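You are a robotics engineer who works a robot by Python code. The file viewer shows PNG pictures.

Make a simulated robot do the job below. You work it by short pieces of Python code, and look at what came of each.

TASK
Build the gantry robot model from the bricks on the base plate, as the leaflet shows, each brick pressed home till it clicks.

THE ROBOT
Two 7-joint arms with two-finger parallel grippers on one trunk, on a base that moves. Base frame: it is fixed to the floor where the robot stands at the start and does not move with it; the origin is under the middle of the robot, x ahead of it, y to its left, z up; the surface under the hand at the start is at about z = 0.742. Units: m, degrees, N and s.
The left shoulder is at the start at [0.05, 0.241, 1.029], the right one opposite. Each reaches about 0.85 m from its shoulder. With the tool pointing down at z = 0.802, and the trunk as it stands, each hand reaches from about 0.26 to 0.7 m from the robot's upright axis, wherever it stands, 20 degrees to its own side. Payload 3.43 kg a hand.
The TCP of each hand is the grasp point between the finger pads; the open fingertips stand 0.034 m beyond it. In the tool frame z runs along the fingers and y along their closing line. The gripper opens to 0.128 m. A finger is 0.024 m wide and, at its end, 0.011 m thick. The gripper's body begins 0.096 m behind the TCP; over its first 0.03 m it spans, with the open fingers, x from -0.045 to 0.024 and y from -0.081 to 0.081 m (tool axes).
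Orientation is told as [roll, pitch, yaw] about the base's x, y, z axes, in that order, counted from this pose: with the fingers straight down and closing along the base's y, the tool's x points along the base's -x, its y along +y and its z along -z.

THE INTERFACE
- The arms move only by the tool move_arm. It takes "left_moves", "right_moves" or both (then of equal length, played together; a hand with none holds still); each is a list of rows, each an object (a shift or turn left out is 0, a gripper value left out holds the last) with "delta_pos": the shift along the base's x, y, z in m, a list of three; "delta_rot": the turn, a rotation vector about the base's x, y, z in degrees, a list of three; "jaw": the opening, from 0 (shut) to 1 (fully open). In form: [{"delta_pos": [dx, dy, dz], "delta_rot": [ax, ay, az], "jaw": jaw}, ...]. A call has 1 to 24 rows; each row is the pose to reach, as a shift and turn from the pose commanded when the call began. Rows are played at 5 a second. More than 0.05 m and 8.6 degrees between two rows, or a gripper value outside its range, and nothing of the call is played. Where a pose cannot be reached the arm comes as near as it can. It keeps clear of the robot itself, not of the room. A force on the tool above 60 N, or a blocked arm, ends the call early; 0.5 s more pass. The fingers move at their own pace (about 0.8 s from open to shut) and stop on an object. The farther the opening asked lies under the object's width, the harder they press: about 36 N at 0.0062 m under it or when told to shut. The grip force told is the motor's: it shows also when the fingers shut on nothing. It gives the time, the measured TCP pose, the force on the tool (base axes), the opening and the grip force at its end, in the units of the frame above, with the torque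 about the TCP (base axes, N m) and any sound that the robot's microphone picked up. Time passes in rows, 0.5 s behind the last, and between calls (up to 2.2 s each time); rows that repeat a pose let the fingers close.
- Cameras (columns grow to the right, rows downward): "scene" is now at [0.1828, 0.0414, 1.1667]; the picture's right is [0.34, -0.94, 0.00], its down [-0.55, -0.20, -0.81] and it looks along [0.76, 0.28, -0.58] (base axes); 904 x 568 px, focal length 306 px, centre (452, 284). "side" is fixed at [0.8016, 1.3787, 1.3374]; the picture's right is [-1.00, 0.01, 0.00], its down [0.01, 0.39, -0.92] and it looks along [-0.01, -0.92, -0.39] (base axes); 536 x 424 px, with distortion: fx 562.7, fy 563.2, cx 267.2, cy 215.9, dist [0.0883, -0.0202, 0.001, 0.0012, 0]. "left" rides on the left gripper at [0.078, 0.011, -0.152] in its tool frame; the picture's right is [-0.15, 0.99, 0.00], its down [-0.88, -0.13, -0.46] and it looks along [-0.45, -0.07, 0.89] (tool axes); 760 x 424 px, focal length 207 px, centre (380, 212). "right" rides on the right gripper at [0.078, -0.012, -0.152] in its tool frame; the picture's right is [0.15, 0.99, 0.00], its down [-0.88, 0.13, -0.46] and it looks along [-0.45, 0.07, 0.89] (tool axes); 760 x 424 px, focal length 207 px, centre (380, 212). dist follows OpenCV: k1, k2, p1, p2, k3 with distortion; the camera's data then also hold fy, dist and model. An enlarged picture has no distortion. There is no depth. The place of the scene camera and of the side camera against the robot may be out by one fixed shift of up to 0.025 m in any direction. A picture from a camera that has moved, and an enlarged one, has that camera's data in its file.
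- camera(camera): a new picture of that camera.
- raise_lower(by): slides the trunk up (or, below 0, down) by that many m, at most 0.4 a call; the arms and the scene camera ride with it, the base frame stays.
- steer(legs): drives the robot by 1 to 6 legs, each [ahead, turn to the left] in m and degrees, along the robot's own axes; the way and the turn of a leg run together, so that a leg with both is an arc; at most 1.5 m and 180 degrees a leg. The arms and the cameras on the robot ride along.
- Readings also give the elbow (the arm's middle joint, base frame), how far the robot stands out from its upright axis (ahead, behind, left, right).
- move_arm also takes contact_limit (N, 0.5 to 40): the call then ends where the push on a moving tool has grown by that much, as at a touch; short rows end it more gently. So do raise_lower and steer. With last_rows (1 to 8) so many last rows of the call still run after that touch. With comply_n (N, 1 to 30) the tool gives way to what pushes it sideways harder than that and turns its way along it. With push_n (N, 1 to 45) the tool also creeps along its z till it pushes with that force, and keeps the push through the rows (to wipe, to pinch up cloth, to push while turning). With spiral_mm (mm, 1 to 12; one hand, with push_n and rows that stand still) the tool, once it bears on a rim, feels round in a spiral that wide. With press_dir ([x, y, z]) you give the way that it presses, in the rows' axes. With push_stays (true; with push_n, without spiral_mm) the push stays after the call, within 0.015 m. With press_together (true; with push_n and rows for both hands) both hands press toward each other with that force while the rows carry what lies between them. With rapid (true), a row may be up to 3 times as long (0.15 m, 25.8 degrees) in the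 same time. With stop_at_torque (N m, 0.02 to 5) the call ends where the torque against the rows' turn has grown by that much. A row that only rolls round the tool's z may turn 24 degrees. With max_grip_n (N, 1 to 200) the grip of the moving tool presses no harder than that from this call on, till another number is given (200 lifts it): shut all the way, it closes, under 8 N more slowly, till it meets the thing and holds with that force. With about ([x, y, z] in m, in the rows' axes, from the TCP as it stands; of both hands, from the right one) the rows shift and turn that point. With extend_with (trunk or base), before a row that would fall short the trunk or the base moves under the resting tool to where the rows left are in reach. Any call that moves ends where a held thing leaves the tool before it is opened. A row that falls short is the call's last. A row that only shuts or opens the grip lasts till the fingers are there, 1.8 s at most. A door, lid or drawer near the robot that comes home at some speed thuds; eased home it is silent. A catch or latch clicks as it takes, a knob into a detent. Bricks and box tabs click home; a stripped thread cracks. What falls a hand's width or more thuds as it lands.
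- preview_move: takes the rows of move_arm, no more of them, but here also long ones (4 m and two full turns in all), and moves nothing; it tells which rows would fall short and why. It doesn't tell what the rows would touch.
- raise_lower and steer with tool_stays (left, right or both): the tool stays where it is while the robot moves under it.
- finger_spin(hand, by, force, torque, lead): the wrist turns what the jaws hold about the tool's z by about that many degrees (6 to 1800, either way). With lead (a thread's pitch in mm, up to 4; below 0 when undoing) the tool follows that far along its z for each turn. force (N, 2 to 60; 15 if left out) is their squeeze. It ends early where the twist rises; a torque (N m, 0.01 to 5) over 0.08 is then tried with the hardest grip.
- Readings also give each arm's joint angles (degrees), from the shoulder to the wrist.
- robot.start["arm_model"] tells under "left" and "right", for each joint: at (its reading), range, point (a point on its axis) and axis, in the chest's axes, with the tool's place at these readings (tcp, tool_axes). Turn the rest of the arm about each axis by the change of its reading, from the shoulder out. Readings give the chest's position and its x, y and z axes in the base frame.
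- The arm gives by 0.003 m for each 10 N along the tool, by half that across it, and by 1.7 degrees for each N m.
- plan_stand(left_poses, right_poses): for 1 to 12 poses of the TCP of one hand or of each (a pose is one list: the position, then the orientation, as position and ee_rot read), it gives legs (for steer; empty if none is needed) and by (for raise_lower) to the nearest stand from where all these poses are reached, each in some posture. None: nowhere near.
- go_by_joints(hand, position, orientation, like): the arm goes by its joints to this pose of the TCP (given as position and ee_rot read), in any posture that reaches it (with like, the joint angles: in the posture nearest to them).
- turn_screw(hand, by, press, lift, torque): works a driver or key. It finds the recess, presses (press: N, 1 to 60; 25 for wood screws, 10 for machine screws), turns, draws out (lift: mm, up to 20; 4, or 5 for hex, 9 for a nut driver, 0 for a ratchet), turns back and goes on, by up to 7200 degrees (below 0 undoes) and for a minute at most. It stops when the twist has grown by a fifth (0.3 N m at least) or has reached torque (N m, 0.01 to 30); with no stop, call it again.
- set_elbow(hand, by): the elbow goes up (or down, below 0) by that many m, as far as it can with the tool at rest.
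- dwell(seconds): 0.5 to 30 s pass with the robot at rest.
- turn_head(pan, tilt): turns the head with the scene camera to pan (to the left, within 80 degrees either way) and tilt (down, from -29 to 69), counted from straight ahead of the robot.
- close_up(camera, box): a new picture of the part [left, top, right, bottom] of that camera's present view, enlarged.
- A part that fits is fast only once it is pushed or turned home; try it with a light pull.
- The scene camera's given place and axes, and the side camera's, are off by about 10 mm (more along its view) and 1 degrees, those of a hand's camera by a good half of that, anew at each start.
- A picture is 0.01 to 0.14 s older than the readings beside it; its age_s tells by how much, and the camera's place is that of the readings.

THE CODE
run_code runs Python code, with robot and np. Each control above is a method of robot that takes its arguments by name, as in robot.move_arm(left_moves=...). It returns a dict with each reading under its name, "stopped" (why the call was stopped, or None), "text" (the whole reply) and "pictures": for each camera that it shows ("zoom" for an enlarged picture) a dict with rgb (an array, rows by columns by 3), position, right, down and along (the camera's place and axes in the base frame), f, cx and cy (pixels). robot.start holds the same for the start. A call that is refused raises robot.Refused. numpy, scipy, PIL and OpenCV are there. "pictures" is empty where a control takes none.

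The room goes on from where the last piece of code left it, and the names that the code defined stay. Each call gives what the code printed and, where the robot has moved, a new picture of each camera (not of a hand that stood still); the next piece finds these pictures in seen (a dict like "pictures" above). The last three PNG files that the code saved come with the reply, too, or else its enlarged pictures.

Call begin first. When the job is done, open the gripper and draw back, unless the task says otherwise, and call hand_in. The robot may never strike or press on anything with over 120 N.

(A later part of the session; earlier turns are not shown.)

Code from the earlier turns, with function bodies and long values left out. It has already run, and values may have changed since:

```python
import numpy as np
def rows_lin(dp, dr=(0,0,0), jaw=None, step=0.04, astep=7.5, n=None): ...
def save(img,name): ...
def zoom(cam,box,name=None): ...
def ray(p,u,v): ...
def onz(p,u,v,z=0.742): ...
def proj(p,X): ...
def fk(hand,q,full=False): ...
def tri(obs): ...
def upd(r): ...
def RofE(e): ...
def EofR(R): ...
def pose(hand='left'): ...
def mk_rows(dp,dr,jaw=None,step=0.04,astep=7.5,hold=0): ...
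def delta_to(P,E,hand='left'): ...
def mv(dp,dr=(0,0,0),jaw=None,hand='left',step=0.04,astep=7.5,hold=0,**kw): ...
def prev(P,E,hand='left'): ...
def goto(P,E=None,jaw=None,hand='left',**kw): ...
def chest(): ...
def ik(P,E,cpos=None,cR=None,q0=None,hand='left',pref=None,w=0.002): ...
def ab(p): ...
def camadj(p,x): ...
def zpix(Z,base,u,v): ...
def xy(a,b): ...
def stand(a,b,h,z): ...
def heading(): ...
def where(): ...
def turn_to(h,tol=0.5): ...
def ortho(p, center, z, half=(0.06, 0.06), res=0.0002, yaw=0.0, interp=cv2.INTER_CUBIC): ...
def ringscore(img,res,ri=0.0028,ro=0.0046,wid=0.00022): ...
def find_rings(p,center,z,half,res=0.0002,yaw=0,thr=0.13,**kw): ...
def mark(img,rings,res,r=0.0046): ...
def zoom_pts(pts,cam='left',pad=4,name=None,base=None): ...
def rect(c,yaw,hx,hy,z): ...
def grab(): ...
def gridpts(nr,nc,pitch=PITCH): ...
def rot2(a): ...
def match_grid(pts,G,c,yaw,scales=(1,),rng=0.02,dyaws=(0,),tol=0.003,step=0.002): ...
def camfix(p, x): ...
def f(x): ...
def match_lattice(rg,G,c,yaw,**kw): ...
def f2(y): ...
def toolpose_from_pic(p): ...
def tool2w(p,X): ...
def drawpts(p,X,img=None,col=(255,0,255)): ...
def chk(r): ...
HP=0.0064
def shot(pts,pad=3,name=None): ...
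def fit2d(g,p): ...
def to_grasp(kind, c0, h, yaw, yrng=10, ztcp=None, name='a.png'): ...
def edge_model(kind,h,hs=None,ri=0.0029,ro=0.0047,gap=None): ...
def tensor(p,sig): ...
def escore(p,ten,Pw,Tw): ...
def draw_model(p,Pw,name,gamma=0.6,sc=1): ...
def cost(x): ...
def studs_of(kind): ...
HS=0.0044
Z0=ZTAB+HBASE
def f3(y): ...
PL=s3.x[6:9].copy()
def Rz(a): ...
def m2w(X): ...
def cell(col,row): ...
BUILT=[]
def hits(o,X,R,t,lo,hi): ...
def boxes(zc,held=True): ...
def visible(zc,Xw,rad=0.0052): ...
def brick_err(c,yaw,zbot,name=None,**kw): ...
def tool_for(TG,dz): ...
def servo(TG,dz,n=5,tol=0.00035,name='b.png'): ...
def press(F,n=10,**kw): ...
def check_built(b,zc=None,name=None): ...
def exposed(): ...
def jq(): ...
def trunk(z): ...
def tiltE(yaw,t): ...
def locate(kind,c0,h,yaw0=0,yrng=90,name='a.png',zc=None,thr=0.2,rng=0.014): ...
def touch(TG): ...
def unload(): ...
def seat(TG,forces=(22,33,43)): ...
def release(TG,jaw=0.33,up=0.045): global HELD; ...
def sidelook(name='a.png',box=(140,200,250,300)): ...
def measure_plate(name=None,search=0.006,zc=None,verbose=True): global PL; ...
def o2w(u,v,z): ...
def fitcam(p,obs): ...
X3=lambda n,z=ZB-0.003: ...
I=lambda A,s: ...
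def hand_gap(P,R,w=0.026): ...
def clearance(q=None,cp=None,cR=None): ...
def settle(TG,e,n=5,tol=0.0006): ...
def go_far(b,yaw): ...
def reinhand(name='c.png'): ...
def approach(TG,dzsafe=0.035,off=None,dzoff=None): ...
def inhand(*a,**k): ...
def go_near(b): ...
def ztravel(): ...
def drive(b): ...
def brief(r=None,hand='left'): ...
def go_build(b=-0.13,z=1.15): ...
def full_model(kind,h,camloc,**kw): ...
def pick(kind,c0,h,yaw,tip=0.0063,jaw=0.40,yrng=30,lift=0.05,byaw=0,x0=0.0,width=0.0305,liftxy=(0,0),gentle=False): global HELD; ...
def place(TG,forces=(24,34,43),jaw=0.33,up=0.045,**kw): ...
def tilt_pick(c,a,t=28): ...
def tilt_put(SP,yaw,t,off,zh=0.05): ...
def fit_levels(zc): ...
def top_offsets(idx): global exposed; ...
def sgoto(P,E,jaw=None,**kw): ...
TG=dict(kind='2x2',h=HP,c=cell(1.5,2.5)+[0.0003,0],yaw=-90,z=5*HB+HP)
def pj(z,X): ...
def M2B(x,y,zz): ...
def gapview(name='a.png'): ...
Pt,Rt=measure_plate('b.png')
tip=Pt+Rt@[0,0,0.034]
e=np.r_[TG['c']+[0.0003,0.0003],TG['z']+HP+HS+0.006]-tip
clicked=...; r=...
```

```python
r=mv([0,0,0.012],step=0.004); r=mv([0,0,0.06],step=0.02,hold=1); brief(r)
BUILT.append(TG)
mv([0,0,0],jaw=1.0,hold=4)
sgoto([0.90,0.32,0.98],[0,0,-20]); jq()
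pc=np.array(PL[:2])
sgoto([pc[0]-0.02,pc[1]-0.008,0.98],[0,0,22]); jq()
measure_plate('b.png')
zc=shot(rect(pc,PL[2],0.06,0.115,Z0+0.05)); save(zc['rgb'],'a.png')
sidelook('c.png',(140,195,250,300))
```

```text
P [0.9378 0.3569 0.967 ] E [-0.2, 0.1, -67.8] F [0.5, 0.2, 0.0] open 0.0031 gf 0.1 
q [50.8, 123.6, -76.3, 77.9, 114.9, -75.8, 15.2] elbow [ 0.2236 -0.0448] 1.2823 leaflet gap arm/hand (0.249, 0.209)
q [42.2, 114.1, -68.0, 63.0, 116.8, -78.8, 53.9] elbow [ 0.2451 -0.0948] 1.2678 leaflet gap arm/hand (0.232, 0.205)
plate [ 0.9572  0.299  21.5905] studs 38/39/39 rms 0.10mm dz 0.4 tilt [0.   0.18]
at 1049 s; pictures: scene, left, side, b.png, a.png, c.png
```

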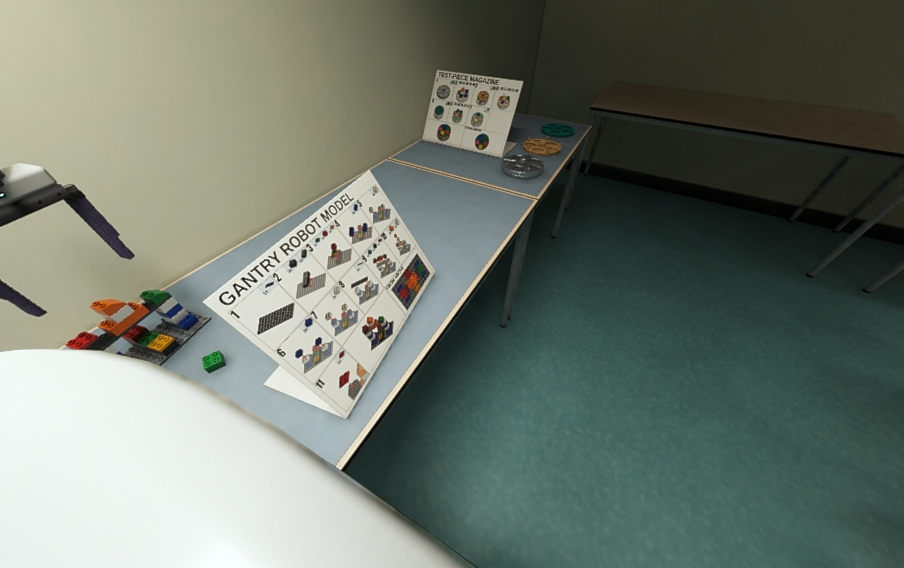

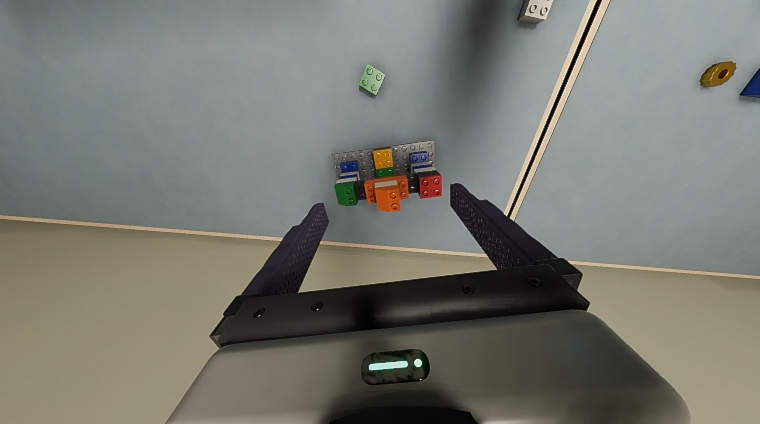

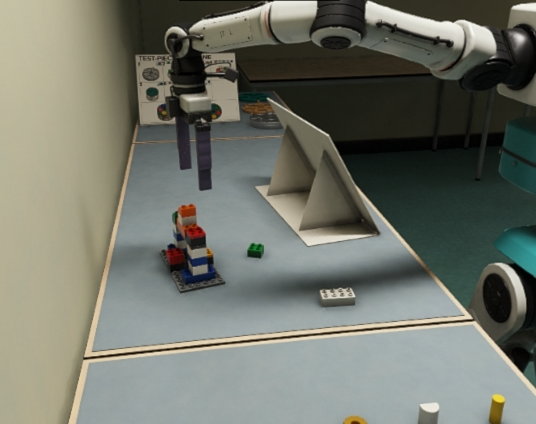

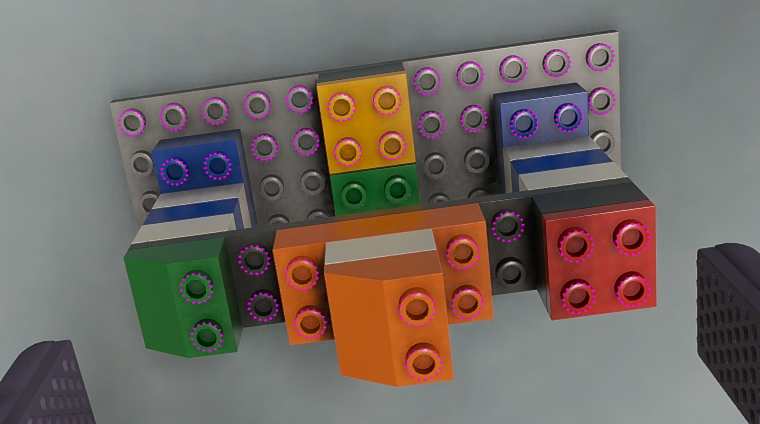

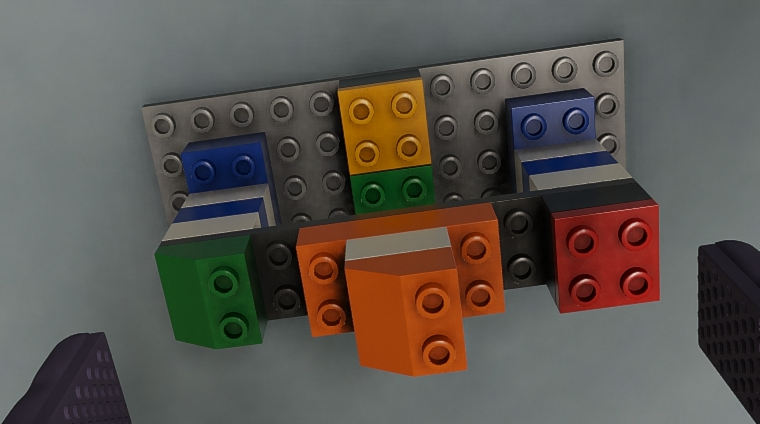

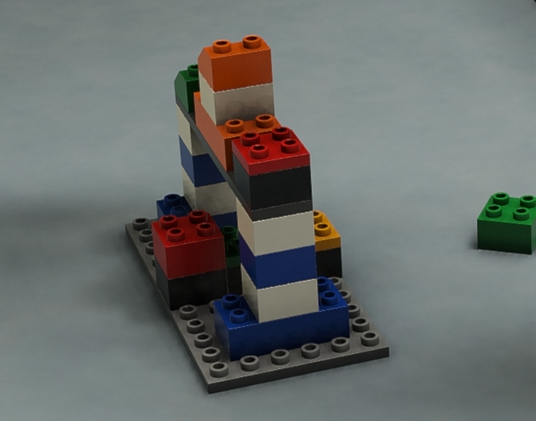

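```python
print(len(BUILT))
z1=robot.close_up(camera='scene',box=[195,160,445,425])['pictures']['zoom']
save(z1['rgb'],'d.png')
z2=robot.close_up(camera='scene',box=[345,300,410,360])['pictures']['zoom']
save(z2['rgb'],'c.png')
cp,cR=chest(); p=cp+cR@[0.0,0.66,0]
print(p, prev([p[0],p[1],1.0],[0,0,0]))
sgoto([p[0],p[1],1.0],[0,0,0]); jq()
drive(0.05)
z3=robot.camera(camera='scene')['pictures']['scene']
u=pj(z3,np.r_[pc,0.81]); print(u)
zoom('scene',[int(u[0]-75),int(u[1]-55),int(u[0]+75),int(u[1]+55)],'a.png')
```

```text
20
[0.8076 0.4312 1.1783] every row is in reach
q [83.6, 146.4, -81.0, 99.5, 96.3, -94.1, 35.2] elbow [0.1402 0.0831] 1.2088 leaflet gap arm/hand (0.261, 0.207)
robot a,b [-0.288   0.0479] z 1.181 heading -81.66
[208.2222 280.8858]
at 1054 s; pictures: scene, right, left, side, d.png, c.png, a.png
```

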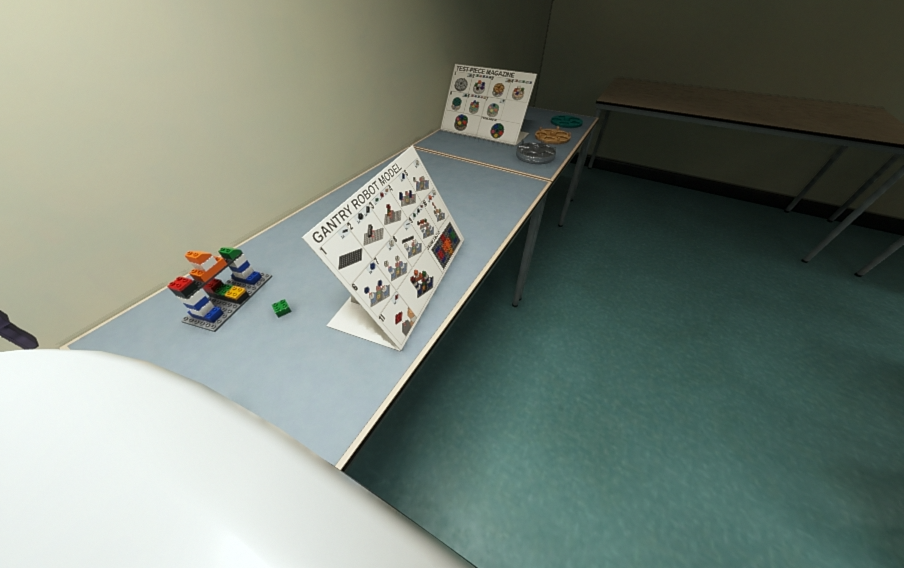

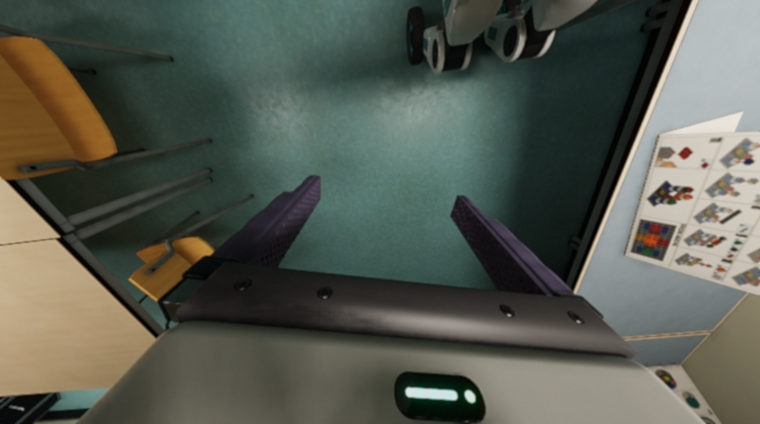

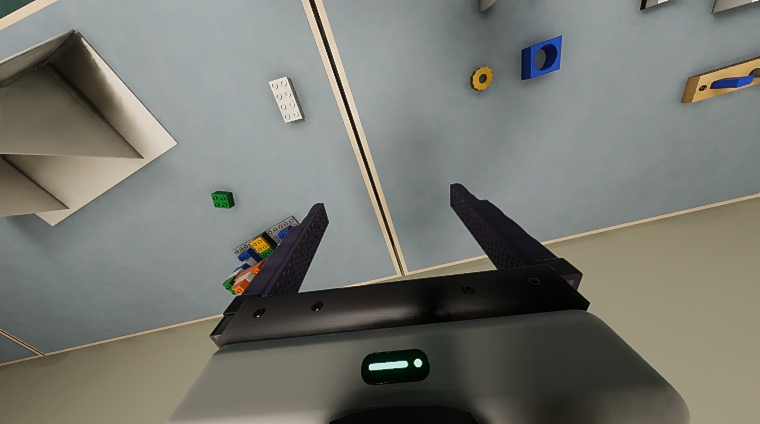

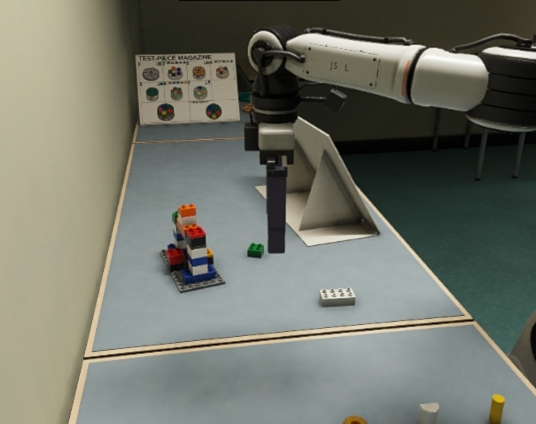

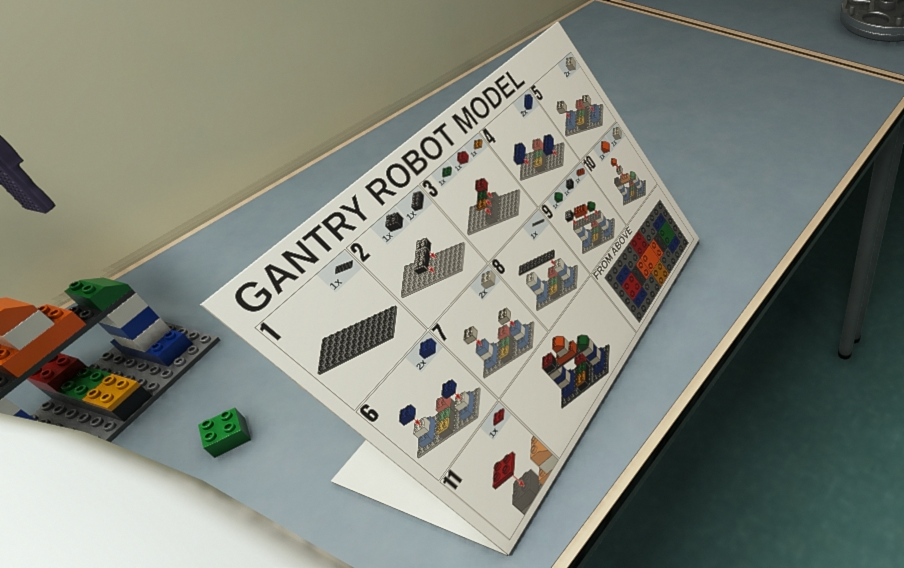

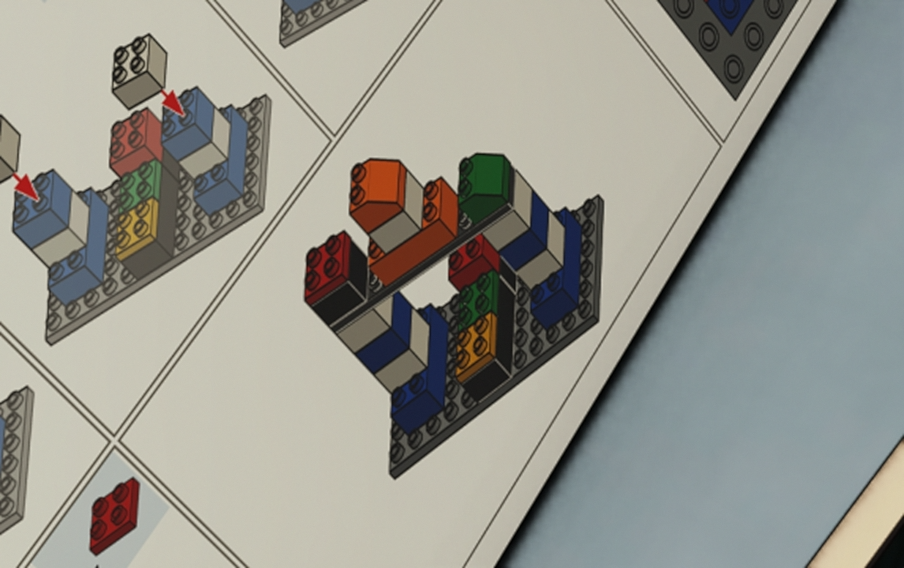

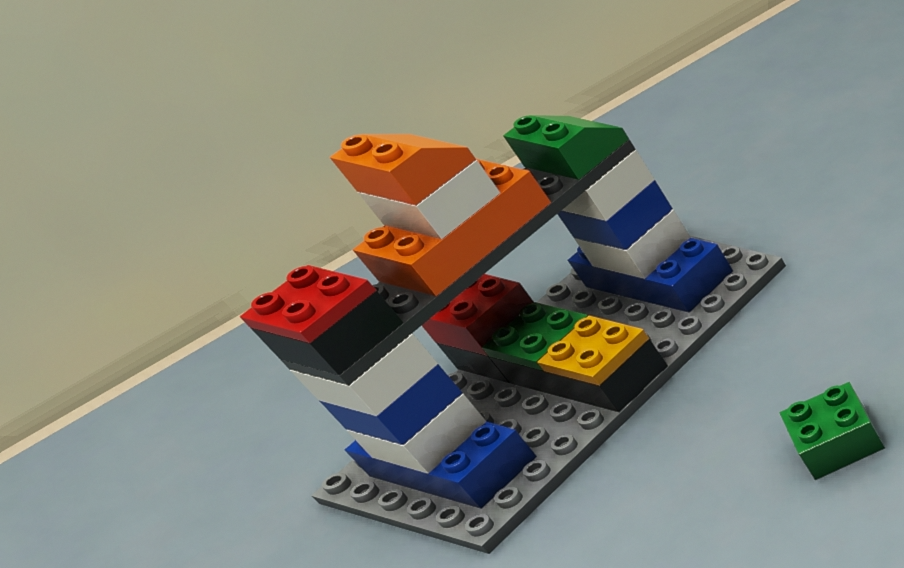

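Request:
hand_in()

```text
Handed in.
```

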